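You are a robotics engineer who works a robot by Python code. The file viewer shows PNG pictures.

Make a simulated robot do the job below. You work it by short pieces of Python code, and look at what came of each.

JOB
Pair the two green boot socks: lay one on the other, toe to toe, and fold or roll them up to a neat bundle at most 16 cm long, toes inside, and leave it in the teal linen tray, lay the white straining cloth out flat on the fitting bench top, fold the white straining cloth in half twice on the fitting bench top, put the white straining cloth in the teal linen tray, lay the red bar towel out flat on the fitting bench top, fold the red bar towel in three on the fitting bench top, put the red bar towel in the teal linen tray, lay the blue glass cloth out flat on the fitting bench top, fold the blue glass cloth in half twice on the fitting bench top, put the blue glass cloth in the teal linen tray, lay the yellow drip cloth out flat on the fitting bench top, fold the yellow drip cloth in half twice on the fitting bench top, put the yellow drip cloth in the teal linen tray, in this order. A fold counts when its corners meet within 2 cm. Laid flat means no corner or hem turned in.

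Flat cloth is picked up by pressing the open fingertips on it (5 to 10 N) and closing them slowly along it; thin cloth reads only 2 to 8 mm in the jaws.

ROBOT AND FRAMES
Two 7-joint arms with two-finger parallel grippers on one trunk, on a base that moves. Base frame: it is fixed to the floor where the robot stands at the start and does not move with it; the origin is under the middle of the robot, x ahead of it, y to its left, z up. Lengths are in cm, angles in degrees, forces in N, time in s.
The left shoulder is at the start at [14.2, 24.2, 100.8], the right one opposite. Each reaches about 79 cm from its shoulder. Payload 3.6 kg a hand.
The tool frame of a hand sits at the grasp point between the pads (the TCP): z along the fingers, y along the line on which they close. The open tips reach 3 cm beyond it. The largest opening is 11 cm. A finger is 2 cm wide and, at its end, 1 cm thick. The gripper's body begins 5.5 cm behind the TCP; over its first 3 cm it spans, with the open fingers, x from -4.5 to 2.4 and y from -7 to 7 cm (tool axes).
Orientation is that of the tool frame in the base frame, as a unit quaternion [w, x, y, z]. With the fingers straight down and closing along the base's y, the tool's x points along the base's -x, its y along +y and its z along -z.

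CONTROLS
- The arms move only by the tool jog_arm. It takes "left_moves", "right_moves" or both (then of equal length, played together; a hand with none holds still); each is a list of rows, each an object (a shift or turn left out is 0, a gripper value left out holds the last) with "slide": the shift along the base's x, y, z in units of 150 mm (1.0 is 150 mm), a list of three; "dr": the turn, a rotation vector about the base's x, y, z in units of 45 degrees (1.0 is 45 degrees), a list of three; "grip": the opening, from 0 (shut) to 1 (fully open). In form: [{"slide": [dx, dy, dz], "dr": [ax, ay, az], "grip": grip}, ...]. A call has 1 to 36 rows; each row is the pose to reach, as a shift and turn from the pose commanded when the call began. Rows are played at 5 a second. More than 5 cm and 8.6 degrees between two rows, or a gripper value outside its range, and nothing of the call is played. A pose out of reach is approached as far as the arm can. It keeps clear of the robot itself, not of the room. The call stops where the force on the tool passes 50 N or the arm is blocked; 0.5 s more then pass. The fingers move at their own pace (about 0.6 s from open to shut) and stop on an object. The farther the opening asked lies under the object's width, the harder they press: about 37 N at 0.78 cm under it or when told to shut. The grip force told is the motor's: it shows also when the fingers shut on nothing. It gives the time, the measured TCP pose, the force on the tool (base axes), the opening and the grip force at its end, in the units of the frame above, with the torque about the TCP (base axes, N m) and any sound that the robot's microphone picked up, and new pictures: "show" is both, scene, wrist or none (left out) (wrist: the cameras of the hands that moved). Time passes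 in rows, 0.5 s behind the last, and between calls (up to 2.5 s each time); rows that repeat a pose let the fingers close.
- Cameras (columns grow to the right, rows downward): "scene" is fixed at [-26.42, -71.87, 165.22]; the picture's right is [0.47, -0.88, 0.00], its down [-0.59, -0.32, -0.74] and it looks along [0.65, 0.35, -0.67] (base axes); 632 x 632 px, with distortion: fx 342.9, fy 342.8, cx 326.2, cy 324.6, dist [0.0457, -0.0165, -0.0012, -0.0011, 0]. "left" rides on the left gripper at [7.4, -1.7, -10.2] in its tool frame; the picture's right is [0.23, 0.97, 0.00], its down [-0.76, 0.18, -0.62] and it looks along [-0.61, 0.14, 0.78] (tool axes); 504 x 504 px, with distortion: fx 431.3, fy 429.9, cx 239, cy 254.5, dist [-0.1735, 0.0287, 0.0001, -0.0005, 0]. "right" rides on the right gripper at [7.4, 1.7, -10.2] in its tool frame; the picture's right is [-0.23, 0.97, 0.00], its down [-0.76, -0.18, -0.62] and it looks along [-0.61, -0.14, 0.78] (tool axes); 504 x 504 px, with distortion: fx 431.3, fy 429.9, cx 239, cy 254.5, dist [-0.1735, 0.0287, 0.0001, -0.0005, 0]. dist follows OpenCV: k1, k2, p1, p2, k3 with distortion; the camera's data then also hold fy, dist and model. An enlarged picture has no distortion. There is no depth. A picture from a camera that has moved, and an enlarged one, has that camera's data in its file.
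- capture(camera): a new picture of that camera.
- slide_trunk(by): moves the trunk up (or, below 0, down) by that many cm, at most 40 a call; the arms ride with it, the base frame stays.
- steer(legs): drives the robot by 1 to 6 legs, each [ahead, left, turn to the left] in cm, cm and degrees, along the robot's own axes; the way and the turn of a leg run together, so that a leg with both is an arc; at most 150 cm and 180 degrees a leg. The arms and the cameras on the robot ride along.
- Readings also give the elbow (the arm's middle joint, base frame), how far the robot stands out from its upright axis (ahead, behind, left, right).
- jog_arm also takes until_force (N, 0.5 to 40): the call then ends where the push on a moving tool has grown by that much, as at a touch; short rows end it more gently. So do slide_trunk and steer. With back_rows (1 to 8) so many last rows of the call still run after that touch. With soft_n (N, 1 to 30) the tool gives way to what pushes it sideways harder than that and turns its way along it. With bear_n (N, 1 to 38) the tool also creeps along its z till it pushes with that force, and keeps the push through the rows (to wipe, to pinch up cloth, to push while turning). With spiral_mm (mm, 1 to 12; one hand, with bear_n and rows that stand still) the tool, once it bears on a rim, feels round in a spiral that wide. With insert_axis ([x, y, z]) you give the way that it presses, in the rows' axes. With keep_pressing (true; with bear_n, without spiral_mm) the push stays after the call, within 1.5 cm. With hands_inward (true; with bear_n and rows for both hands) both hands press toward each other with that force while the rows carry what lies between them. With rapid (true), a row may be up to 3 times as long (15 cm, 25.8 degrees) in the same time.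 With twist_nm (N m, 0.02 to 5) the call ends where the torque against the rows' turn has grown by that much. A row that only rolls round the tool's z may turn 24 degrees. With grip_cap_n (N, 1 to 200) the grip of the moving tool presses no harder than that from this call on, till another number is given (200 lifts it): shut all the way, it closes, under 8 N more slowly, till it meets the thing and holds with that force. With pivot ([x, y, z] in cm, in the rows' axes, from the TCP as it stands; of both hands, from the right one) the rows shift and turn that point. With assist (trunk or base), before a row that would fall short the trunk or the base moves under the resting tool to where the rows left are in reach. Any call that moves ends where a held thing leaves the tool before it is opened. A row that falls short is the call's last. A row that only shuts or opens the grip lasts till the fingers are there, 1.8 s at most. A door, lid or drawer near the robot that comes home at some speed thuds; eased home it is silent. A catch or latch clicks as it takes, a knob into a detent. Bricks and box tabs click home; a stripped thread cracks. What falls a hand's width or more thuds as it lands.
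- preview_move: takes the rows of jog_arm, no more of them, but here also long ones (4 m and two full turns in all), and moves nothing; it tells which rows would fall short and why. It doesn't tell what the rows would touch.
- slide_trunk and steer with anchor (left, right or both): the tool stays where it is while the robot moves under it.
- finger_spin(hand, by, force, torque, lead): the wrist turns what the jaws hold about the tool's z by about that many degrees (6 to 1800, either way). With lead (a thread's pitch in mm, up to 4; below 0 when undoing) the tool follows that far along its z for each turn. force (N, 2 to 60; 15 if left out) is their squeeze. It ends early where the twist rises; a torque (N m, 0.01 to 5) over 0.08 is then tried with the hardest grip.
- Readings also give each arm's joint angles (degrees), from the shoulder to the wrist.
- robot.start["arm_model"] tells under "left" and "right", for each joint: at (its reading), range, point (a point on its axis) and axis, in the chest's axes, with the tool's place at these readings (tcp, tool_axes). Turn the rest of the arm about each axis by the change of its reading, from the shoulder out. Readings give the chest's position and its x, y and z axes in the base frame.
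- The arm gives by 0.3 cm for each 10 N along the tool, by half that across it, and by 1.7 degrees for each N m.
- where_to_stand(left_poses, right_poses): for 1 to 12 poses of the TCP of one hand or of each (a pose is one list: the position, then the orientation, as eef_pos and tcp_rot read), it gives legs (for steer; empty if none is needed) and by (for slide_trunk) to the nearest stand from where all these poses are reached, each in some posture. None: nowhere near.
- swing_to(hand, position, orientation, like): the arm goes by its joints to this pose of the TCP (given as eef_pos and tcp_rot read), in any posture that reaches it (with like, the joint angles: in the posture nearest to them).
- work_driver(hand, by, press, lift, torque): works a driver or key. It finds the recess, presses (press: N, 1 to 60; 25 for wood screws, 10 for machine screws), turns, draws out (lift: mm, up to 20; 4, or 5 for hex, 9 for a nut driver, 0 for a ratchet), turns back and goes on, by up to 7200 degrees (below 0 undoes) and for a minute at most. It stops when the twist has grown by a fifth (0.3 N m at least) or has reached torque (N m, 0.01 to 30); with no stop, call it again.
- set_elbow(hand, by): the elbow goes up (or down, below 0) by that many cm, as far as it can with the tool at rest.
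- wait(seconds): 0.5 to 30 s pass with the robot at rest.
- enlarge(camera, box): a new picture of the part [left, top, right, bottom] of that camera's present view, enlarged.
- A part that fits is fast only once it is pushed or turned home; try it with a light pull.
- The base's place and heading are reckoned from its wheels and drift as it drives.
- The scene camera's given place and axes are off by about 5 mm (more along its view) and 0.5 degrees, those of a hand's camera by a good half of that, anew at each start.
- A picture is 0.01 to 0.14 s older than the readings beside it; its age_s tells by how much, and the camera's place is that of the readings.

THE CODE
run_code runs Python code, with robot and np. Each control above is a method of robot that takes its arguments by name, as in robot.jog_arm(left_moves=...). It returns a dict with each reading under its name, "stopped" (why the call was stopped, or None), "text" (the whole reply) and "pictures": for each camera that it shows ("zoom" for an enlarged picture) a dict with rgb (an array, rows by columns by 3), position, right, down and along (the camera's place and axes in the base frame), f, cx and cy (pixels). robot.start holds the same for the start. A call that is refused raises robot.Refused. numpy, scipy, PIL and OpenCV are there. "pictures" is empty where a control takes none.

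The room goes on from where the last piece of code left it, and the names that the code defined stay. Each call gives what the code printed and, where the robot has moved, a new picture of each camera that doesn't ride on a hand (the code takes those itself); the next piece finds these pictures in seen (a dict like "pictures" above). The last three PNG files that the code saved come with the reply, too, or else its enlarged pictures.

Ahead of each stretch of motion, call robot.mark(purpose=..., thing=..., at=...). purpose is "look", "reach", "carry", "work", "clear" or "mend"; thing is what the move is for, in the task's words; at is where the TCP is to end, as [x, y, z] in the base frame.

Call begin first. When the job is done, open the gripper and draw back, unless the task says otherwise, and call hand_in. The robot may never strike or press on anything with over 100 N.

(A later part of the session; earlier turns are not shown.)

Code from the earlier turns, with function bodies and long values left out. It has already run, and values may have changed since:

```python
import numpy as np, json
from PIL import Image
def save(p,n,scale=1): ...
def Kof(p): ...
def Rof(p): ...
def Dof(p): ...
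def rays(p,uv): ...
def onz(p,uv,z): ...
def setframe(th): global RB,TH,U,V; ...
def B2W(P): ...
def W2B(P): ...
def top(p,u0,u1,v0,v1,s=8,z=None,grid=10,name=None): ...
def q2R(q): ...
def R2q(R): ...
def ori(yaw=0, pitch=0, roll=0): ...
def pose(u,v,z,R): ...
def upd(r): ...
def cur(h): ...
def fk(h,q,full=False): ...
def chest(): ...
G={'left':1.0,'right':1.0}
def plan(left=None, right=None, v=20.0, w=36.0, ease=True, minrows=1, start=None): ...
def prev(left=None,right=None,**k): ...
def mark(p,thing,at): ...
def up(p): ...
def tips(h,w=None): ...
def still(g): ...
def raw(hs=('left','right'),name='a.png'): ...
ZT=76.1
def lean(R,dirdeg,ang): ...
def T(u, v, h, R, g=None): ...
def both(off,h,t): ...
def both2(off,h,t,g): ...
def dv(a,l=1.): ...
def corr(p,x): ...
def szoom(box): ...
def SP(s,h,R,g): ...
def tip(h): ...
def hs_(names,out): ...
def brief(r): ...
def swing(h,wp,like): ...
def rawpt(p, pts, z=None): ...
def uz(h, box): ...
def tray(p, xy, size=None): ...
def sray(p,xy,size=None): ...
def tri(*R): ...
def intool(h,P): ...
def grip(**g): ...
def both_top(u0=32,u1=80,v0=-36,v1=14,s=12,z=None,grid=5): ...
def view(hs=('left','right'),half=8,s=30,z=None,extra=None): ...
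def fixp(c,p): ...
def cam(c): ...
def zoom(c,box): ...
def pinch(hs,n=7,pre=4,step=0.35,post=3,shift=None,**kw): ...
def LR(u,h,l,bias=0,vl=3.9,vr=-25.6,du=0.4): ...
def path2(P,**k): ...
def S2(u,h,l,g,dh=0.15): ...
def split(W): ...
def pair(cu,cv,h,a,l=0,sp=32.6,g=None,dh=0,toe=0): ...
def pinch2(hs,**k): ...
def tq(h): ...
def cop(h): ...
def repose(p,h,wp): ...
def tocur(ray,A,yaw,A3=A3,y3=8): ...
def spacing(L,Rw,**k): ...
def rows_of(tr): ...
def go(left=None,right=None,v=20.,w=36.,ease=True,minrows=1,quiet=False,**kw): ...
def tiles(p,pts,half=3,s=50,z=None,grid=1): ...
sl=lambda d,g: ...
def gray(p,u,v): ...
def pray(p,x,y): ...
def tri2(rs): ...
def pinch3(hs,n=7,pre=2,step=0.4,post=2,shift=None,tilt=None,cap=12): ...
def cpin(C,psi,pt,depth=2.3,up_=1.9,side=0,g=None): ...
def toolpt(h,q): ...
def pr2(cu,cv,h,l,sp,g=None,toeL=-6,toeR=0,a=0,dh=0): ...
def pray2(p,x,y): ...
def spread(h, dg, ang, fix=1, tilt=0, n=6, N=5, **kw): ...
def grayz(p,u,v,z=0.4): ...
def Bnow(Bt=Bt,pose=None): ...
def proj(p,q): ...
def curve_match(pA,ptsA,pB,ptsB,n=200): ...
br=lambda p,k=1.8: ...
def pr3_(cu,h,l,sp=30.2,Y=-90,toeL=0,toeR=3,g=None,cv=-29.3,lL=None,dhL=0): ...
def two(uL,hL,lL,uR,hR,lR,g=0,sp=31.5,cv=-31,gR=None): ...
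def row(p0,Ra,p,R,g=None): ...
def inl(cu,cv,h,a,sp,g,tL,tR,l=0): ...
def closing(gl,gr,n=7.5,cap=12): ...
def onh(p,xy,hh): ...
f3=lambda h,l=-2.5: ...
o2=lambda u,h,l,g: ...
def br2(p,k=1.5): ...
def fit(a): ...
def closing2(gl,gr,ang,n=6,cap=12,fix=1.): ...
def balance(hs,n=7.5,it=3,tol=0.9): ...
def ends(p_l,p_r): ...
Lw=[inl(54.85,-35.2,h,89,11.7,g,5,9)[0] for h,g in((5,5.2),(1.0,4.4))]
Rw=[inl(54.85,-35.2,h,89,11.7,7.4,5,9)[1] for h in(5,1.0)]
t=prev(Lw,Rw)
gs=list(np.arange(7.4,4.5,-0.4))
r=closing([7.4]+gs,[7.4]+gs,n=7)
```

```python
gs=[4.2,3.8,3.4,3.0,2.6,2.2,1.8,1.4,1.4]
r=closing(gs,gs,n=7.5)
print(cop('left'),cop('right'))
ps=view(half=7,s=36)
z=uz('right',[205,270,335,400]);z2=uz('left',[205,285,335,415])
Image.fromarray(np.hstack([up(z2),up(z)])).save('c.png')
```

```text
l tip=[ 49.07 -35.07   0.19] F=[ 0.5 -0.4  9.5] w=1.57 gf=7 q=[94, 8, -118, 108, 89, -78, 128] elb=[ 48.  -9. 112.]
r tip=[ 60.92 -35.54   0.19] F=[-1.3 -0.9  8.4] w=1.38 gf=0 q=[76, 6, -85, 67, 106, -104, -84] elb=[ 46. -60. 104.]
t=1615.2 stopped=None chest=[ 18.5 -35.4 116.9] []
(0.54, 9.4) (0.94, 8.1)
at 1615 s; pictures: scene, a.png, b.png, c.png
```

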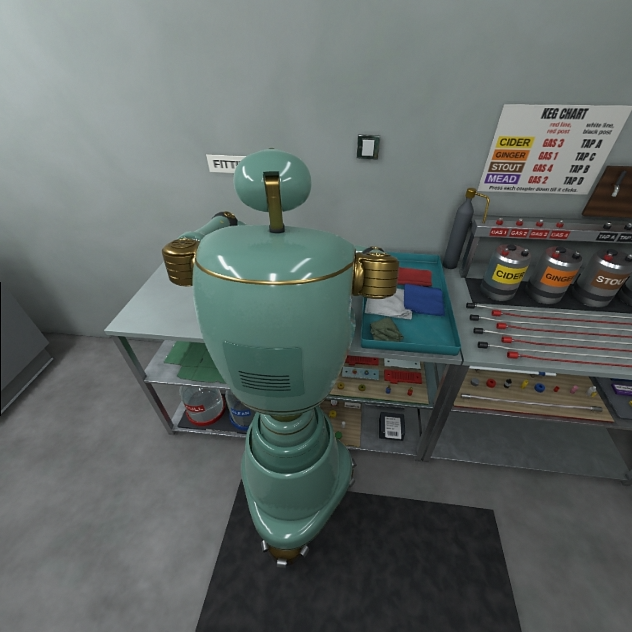

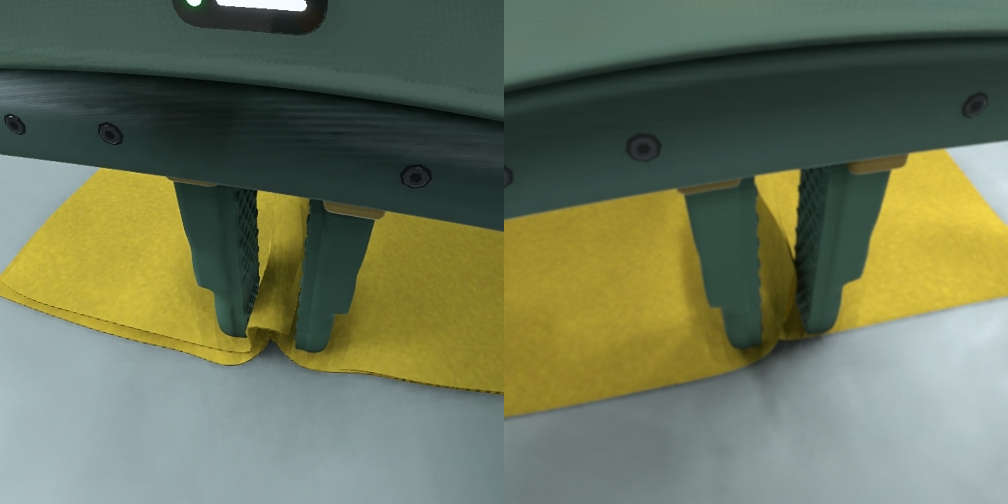

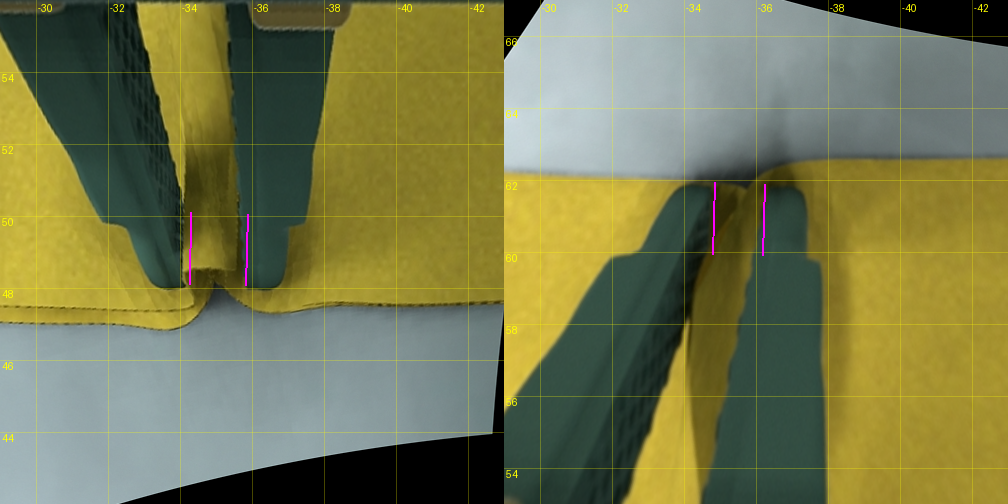

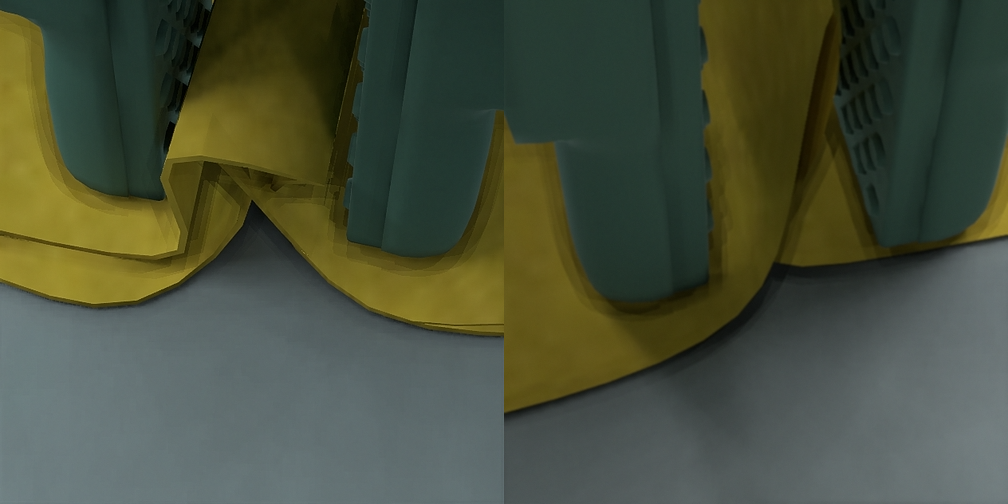

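```python
z=uz('left',[235,305,305,375]);I=up(z).astype(float)
I=np.clip((I/255)**0.7*1.35*255,0,255).astype(np.uint8)
Image.fromarray(I).resize((1008,1008),Image.LANCZOS).save('c.png')
z=uz('left',[200,180,360,340]);z2=uz('right',[190,165,350,325])
Image.fromarray(np.clip((np.hstack([up(z),up(z2)])/255)**0.7*1.2*255,0,255).astype(np.uint8)).save('a.png')
```

```text
at 1615 s; pictures: c.png, a.png
```

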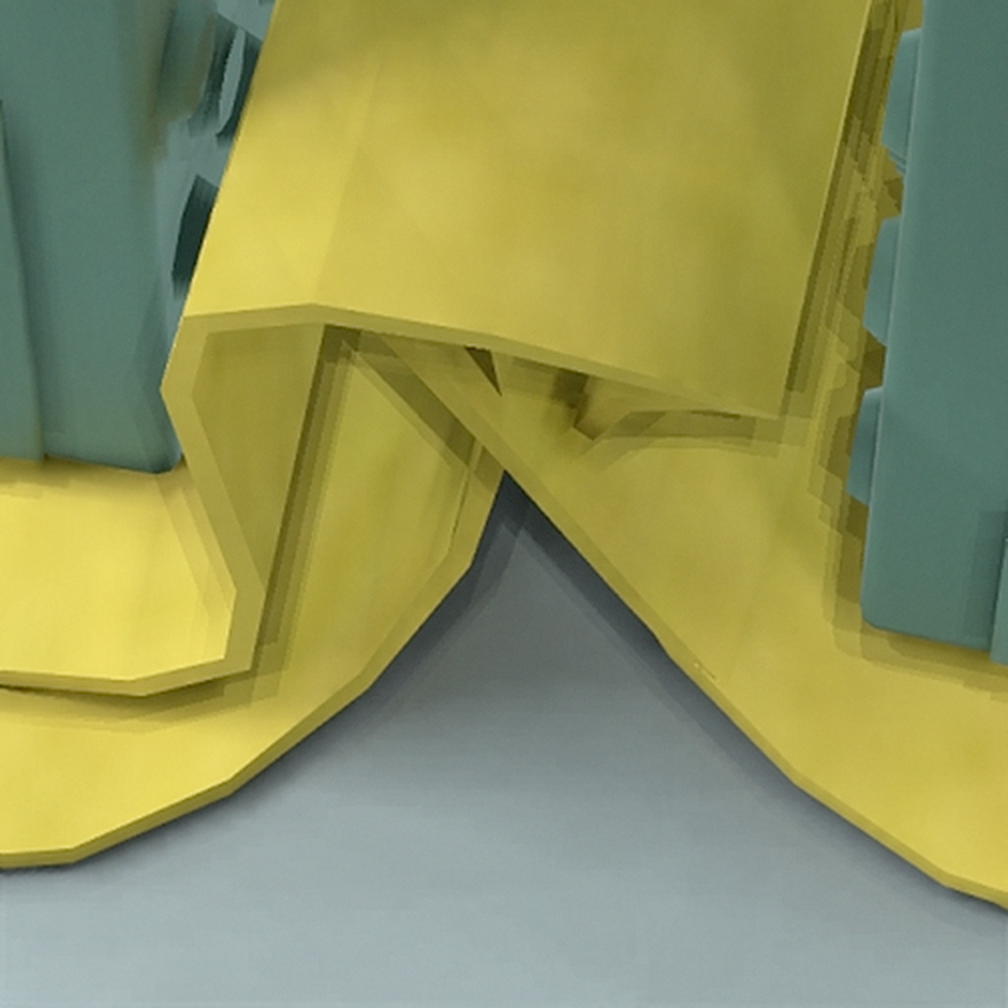

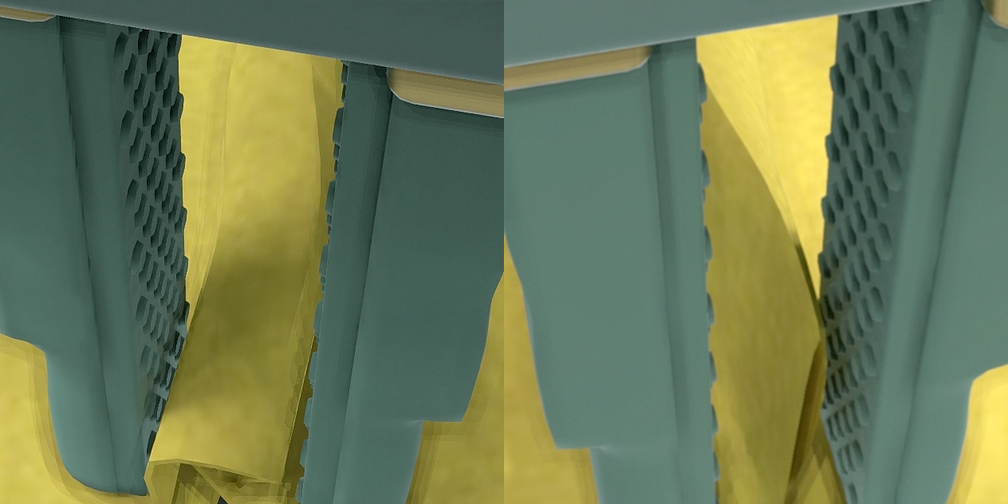

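```python
mark('mend','yellow drip cloth',[49,-35.1,ZT+3.1])
gs=[1.8,2.2,2.6,3.0,3.0]
r=closing(gs,gs,n=7)
print(cop('left'),cop('right'))
ps=view(half=7,s=36)
z=uz('right',[190,240,350,400]);z2=uz('left',[190,255,350,415])
Image.fromarray(np.clip((np.hstack([up(z2),up(z)])/255)**0.7*1.2*255,0,255).astype(np.uint8)).save('c.png')
```

```text
l tip=[ 48.85 -35.03   0.27] F=[0.9 0.9 7.1] w=2.95 gf=0 q=[94, 8, -118, 108, 89, -78, 129] elb=[ 48.  -9. 112.]
r tip=[ 60.88 -35.36   0.09] F=[-2.8  0.7  8.6] w=2.99 gf=0 q=[76, 5, -85, 67, 106, -104, -84] elb=[ 46. -59. 104.]
t=1617.0 stopped=None chest=[ 18.5 -35.4 116.9] []
(0.61, 7.0) (1.31, 8.0)
at 1617 s; pictures: scene, a.png, b.png, c.png
```

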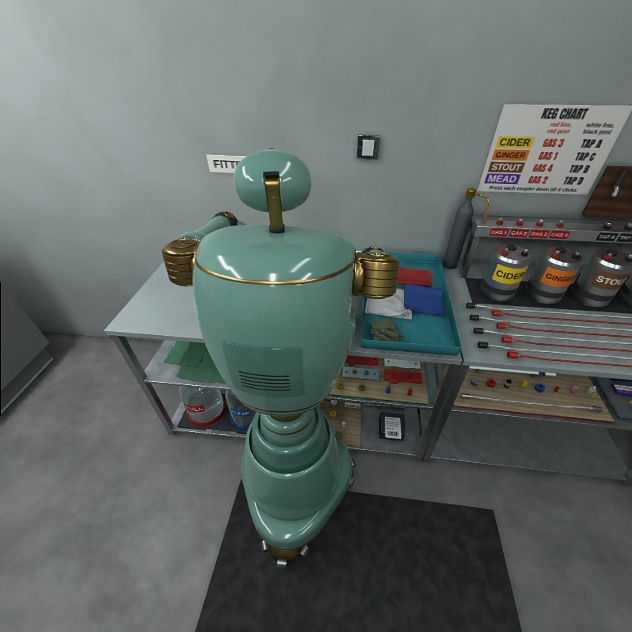

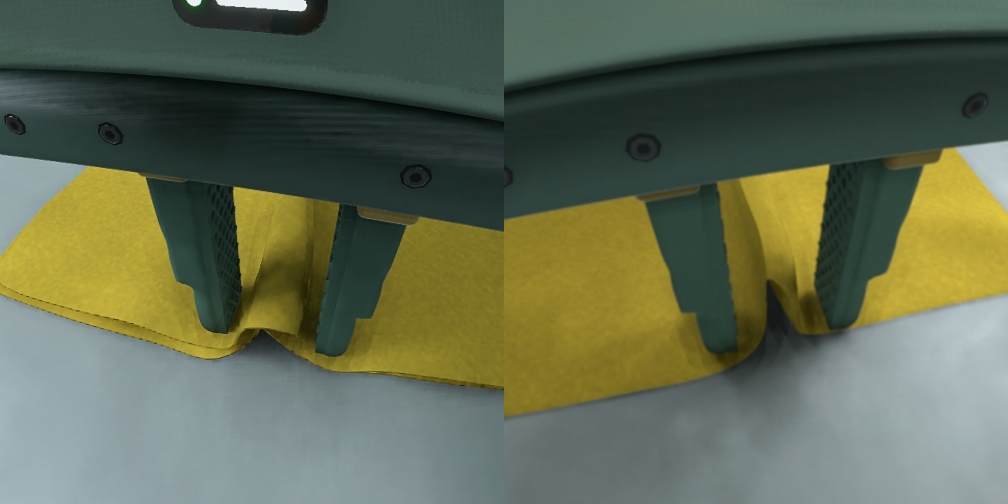

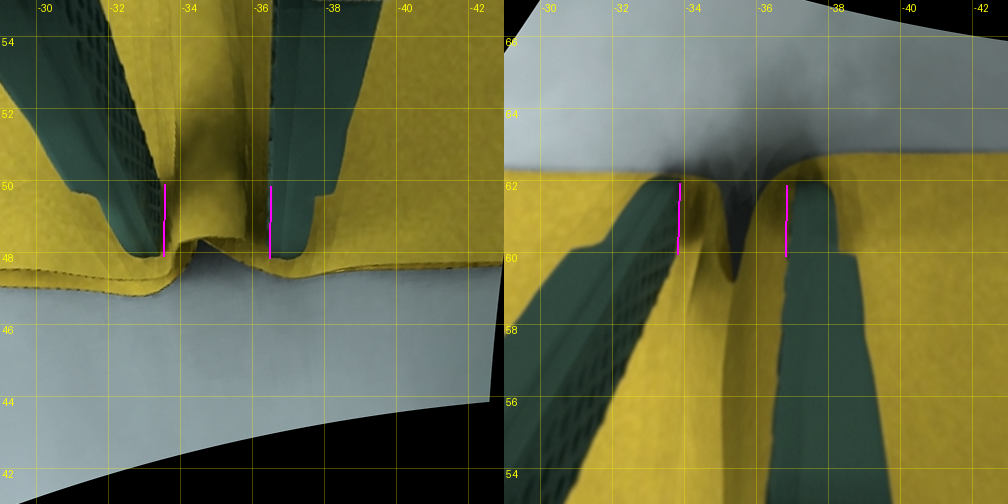

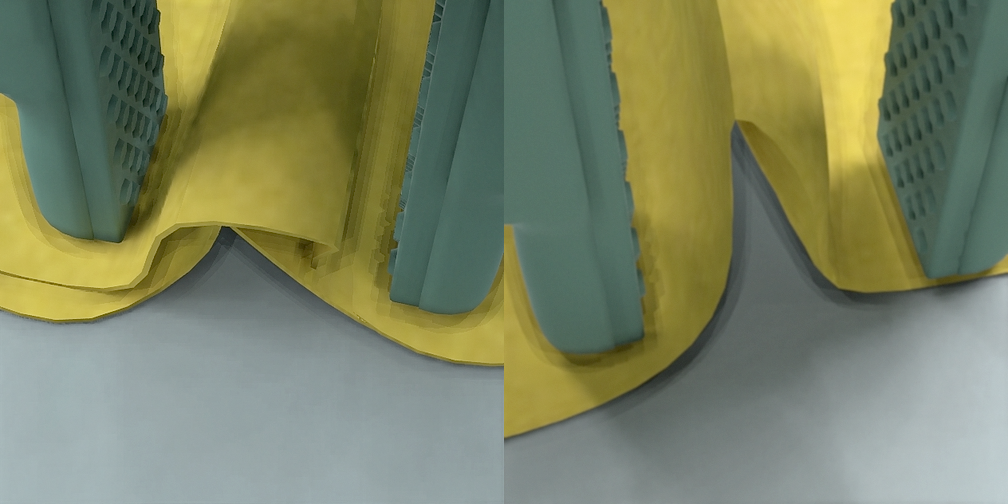

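```python
r=closing([3.4,3.8,4.2,4.6,5.0,5.0],[3.4,3.8,3.8,3.8,3.8,3.8],n=7)
print(cop('left'),cop('right'))
ps=view(half=7,s=36)
z=uz('right',[170,230,370,430]);z2=uz('left',[170,235,370,435])
Image.fromarray(np.clip((np.hstack([up(z2),up(z)])/255)**0.7*1.2*255,0,255).astype(np.uint8)).save('c.png')
```

```text
l tip=[ 48.95 -35.09   0.22] F=[2.5 0.7 4.9] w=5.00 gf=0 q=[94, 7, -118, 108, 89, -78, 129] elb=[ 48.  -9. 112.]
r tip=[ 60.96 -35.33   0.17] F=[-2.8  0.3  6.7] w=3.77 gf=0 q=[75, 5, -85, 66, 106, -104, -85] elb=[ 46. -59. 104.]
t=1623.5 stopped=None chest=[ 18.6 -35.4 116.9] []
(-0.13, 4.6) (0.82, 6.2)
at 1624 s; pictures: scene, a.png, b.png, c.png
```

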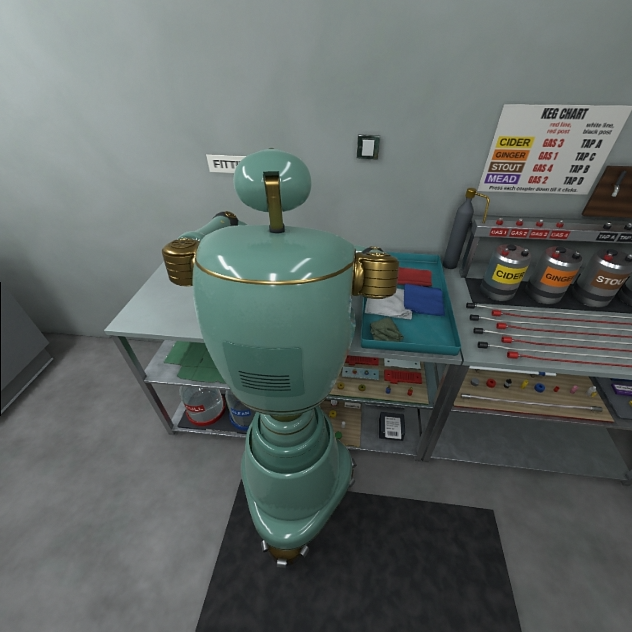

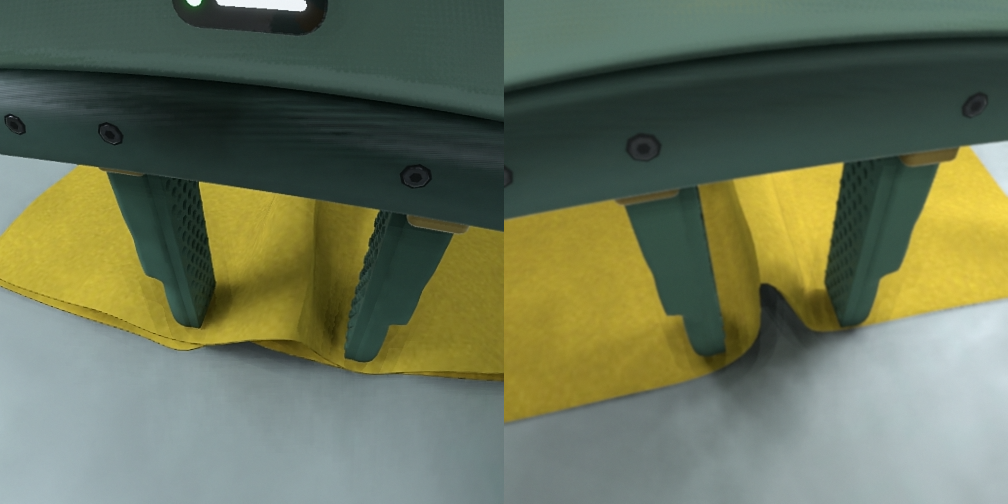

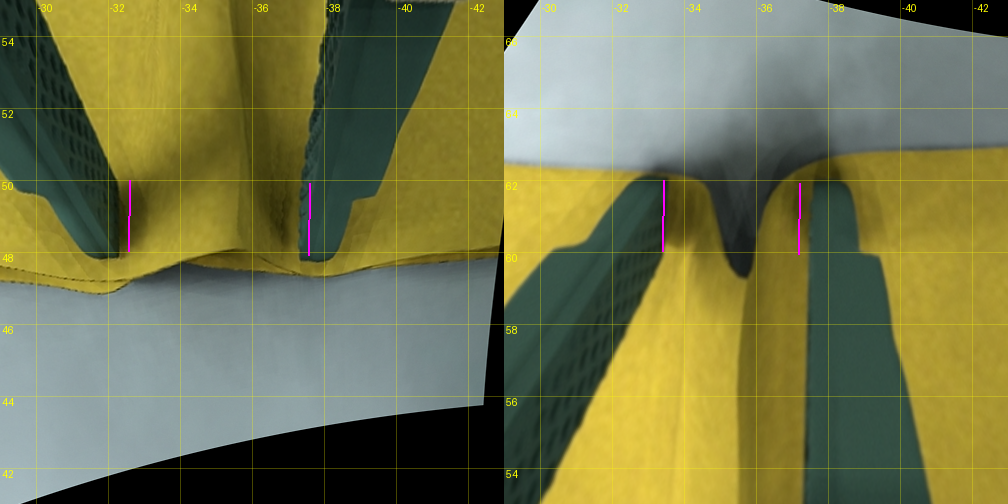

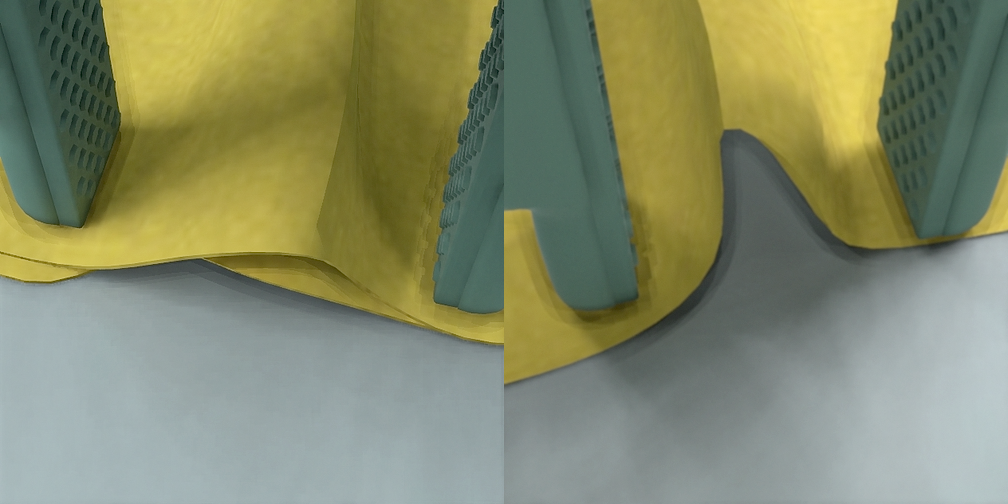

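```python
ps=both_top(42,68,-50,-18,s=20,grid=2)
z=uz('left',[0,160,170,330])
top(z,44,58,-32,-18,s=40,grid=1,name='c.png')
```

```text
at 1624 s; pictures: a.png, b.png, c.png
```

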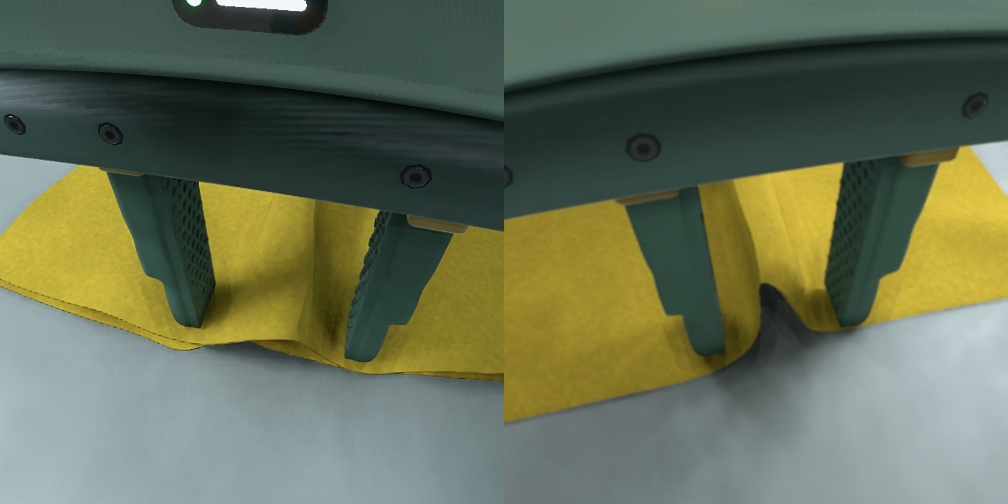

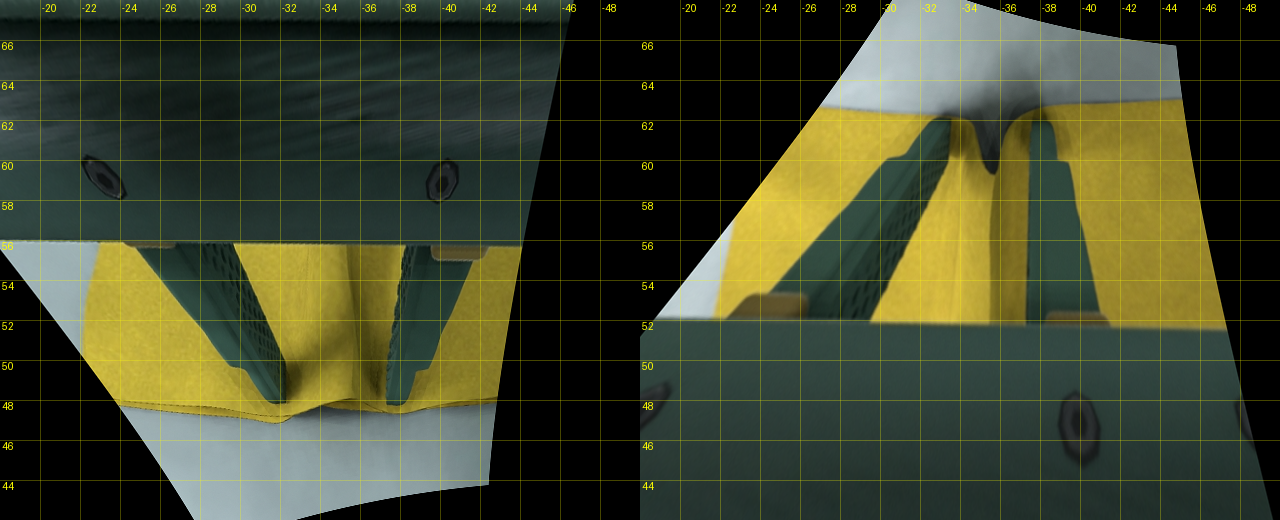

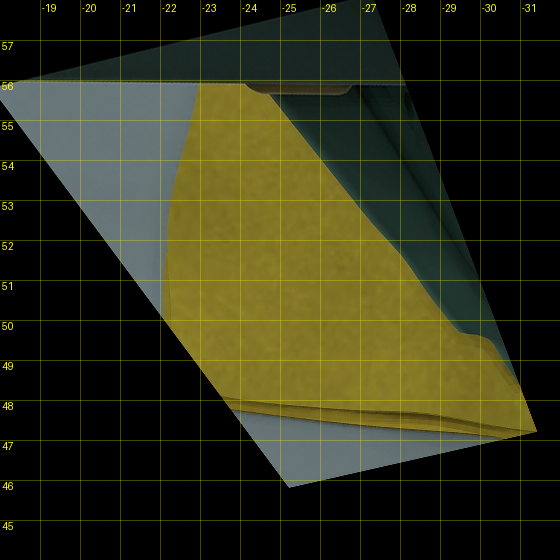

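```python
L2=inl(54.5,-35.3,12.5,90,12.4,4.4,5,9)[0];L1=inl(54.8,-35.1,3,90,11.8,5.0,5,9)[0]
t=prev([L1,L2],None);print('every' in t)
mark('look','yellow drip cloth',[48.3,-35.3,ZT+15.5])
r=go([L1,L2],None,v=15)
ps=both_top(42,68,-54,-16,s=17,grid=2)
zs=[uz('left',[20,310,140,430]),uz('left',[205,384,325,504]),uz('left',[384,384,504,504])]
ims=[]
for z,(v0,v1) in zip(zs,[(-27,-18),(-40,-31),(-53,-44)]):
    top(z,45,54,v0,v1,s=50,grid=1,name='/tmp/t.png');ims.append(np.array(Image.open('/tmp/t.png').convert('RGB')))
Image.fromarray(np.hstack(ims)).save('c.png')
Image.open('a.png').save('a.png');Image.open('b.png').save('b.png');Image.open('c.png').save('c.png')
```

```text
5 rows: every row is in reach
True
l tip=[ 48.02 -35.17  12.1 ] F=[-0.4 -0.3  0.2] w=4.38 gf=0 q=[111, 9, -111, 118, 108, -83, 132] elb=[ 47.  -9. 122.]
r tip=[ 61.14 -35.47   0.12] F=[-0.9  0.8  6.1] w=3.77 gf=0 q=[75, 5, -85, 66, 106, -104, -85] elb=[ 46. -59. 104.]
t=1626.1 stopped=None chest=[ 18.6 -35.4 116.9] []
at 1626 s; pictures: scene, a.png, b.png, c.png
```

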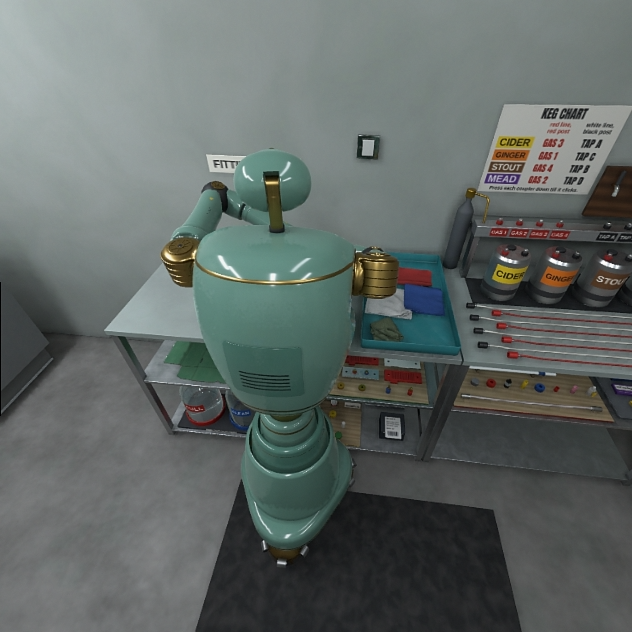

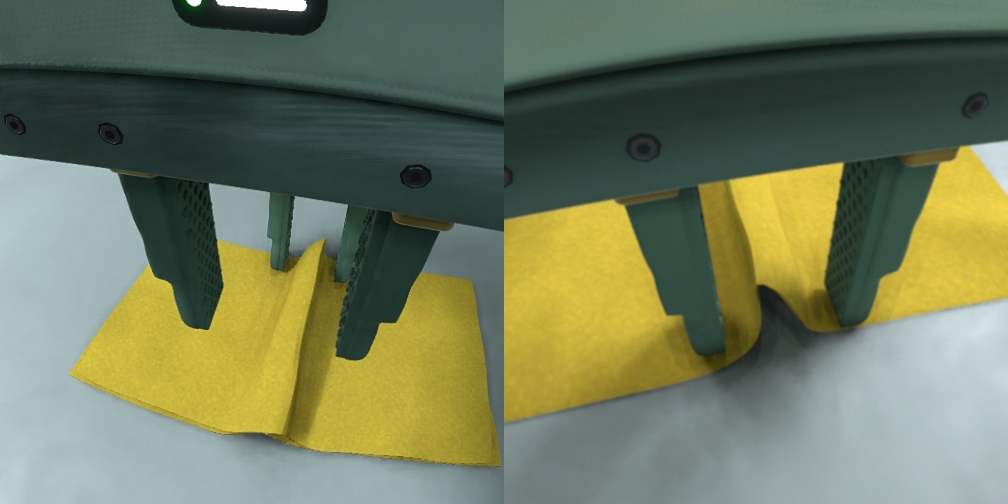

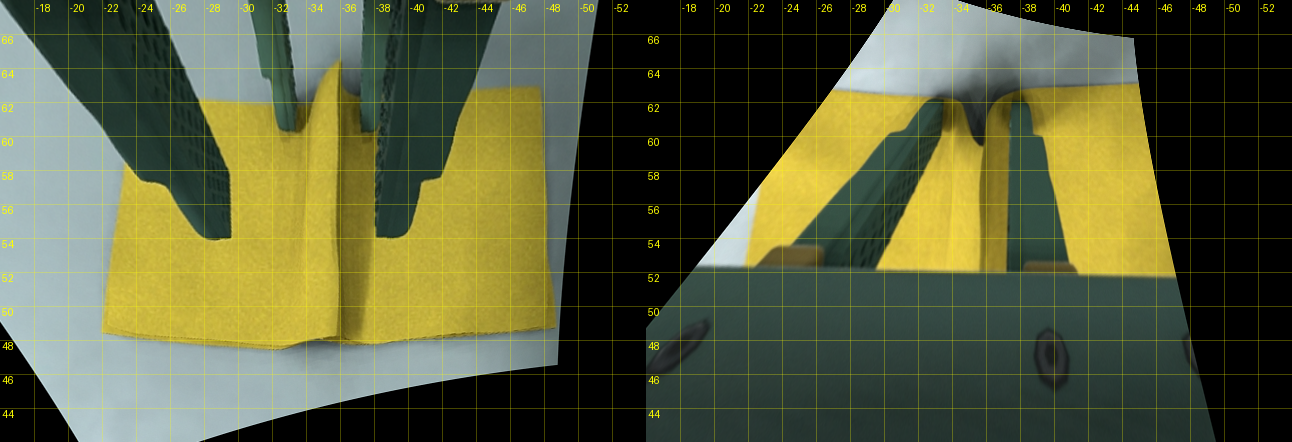

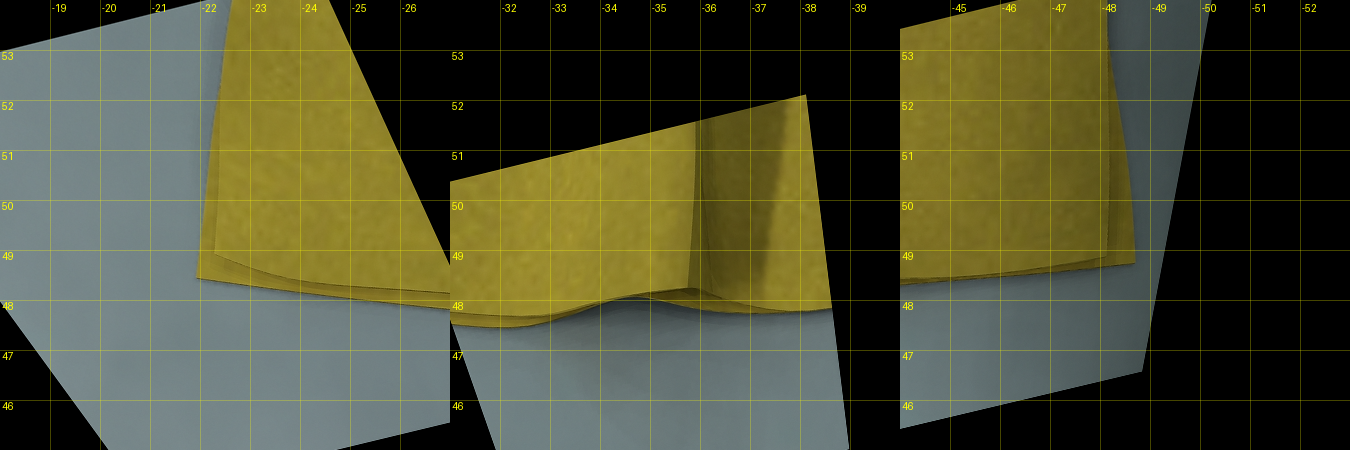

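```python
Lw=[inl(55.05,-35.3,h,90,11.8,4.4,5,9)[0] for h in(5,0.9)]
mark('reach','yellow drip cloth',[49.15,-35.3,ZT+3.1])
G['left']=4.4/11
r=go(Lw,None,v=14)
d=np.array([49.15,-35.3,0.05])-tip('left')
r=upd(robot.jog_arm(left_moves=[sl(d*[1,1,0.6],G['left'])]+[sl(d,G['left'])]*4,bear_n=6));brief(r)
print(cop('left'))
ps=view(half=7,s=36)
```

```text
l tip=[ 49.28 -35.48   0.88] F=[ 0.1 -1.1 -0.3] w=4.38 gf=0 q=[95, 6, -118, 107, 92, -78, 129] elb=[ 47. -10. 113.]
r tip=[ 61.15 -35.47   0.12] F=[-1.1  1.4  6.1] w=3.77 gf=0 q=[75, 5, -85, 66, 106, -104, -85] elb=[ 46. -59. 104.]
t=1628.3 stopped=None chest=[ 18.6 -35.4 116.9] []
l tip=[ 49.19 -35.38   0.22] F=[-0.3 -0.4  7.4] w=4.38 gf=0 q=[94, 7, -118, 106, 90, -78, 129] elb=[ 47. -10. 112.]
r tip=[ 61.13 -35.47   0.12] F=[-0.7 -0.4  6.3] w=3.77 gf=0 q=[75, 5, -85, 66, 106, -104, -85] elb=[ 46. -59. 104.]
t=1629.5 stopped=None chest=[ 18.6 -35.4 116.9] ['left_mean force: [-0.32, 0.86, 10.75]', 'right_mean force: [-0.36, 0.26, 6.61]']
(0.39, 7.4)
at 1630 s; pictures: scene, t.png, a.png, b.png
```

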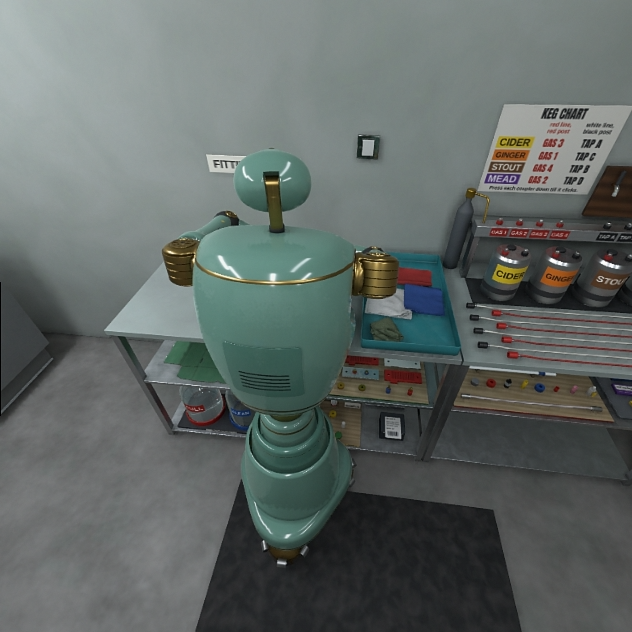

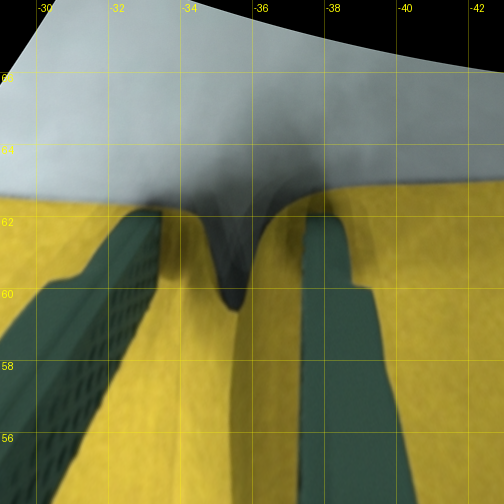

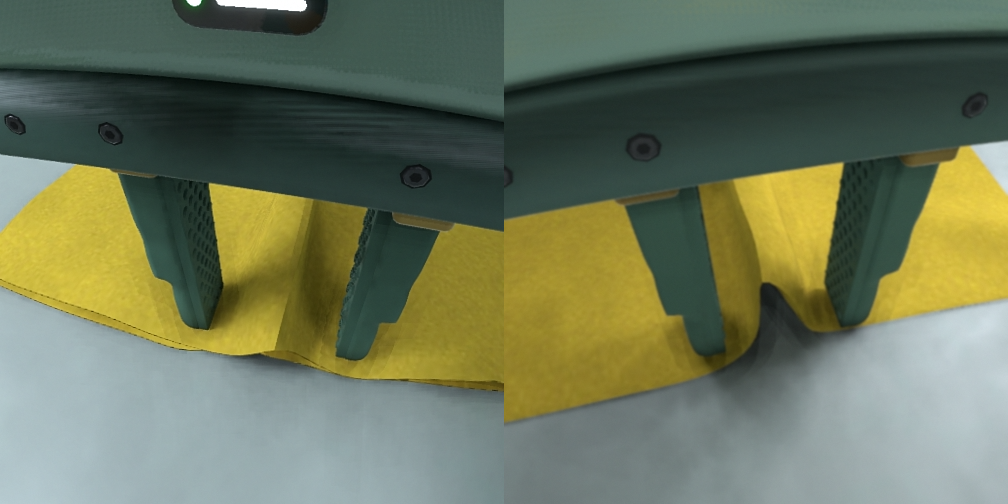

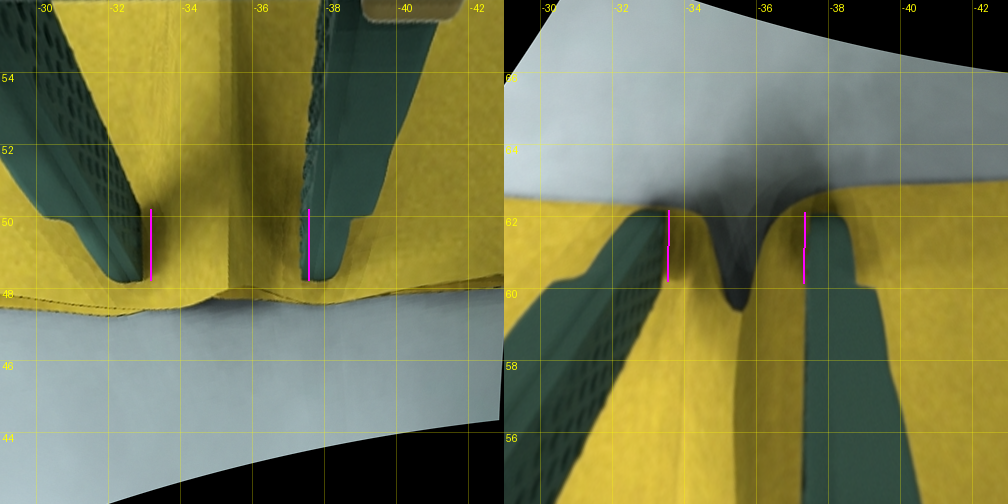

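```python
def fins(k=0.7):
    z=uz('right',[180,240,360,420]);z2=uz('left',[180,245,360,425])
    Image.fromarray(np.clip((np.hstack([up(z2),up(z)])/255)**k*1.2*255,0,255).astype(np.uint8)).save('c.png')
mark('work','yellow drip cloth',[49.15,-35.3,ZT+3.1])
r=closing([4.0,3.6,3.2,2.8,2.8],[3.8,3.8,3.4,3.4,3.4],n=7)
print(cop('left'),cop('right'))
ps=view(half=7,s=36);fins()
```

```text
l tip=[ 49.14 -35.39   0.22] F=[2.1 0.8 5.9] w=2.84 gf=1 q=[94, 7, -118, 106, 90, -78, 129] elb=[ 47. -10. 112.]
r tip=[ 61.18 -35.46   0.12] F=[-0.7 -0.7  7.7] w=3.39 gf=1 q=[75, 5, -85, 66, 106, -104, -85] elb=[ 46. -59. 104.]
t=1636.3 stopped=None chest=[ 18.6 -35.4 116.9] []
(-0.71, 5.7) (1.08, 7.5)
at 1636 s; pictures: scene, a.png, b.png, c.png
```

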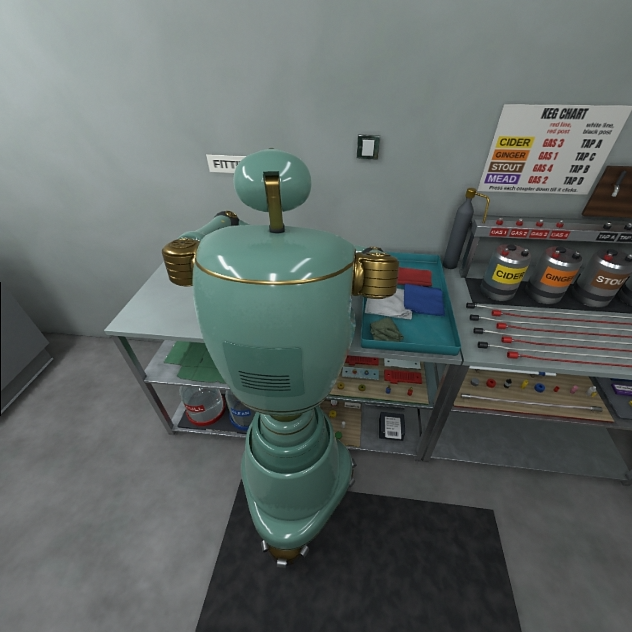

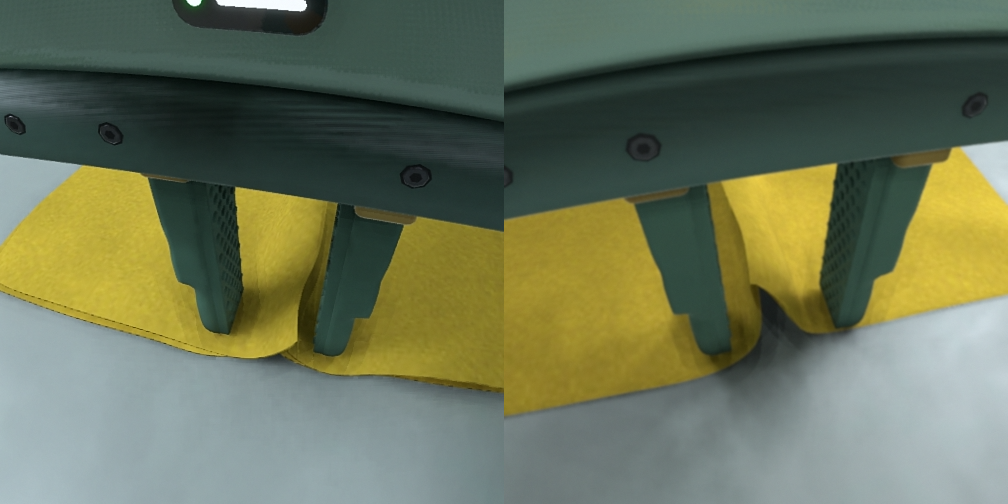

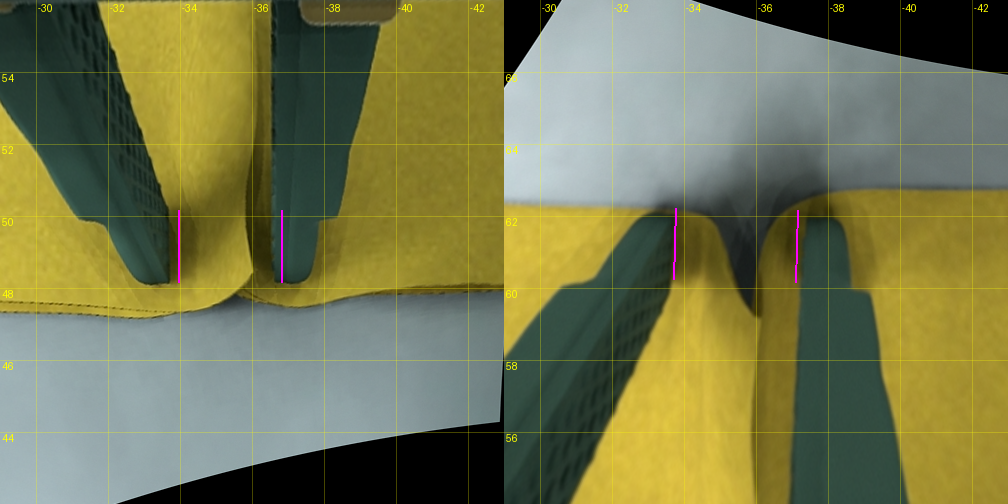

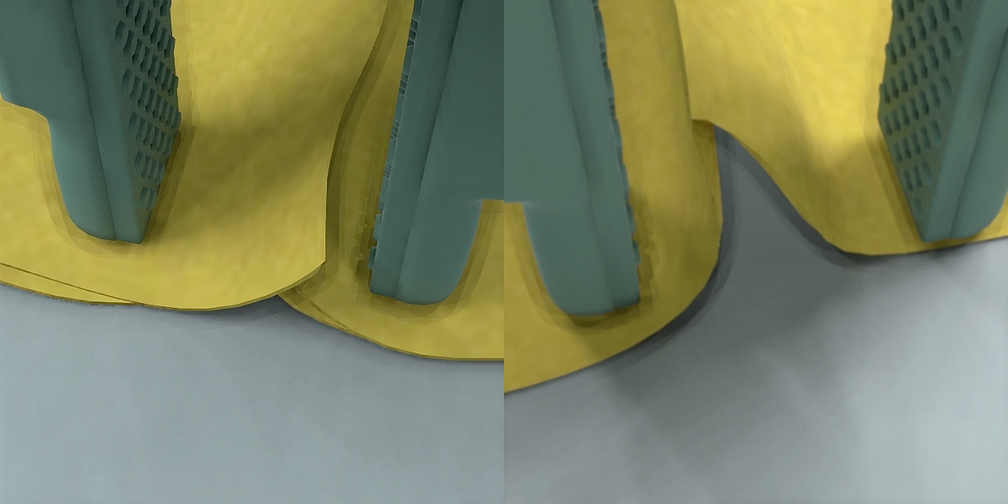

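```python
gl=[2.8,2.8,2.45,2.1,1.75,1.4,1.4];gr=[3.4,3.0,2.6,2.2,1.8,1.4,1.4]
L=[sl([0,0.0,0.3],gl[0]/11)]+[sl([0,0.05*i,0.45],g/11) for i,g in enumerate(gl[1:])]
Rr=[sl([0,0,0.3],gr[0]/11)]+[sl([0,0,0.5],g/11) for g in gr[1:]]
r=upd(robot.jog_arm(left_moves=L,right_moves=Rr,grip_cap_n=6));G['left']=G['right']=1.4/11;brief(r)
ps=view(half=7,s=36);fins()
```

```text
l tip=[ 49.01 -35.03   0.31] F=[0.  0.5 0.6] w=1.23 gf=2 q=[95, 7, -119, 107, 91, -78, 130] elb=[ 47. -10. 113.]
r tip=[ 61.25 -35.36   0.47] F=[-0.3 -0.2  0.4] w=1.38 gf=0 q=[76, 5, -85, 67, 106, -105, -85] elb=[ 46. -60. 104.]
t=1644.3 stopped=None chest=[ 18.6 -35.5 117. ] []
at 1644 s; pictures: scene, a.png, b.png, c.png
```

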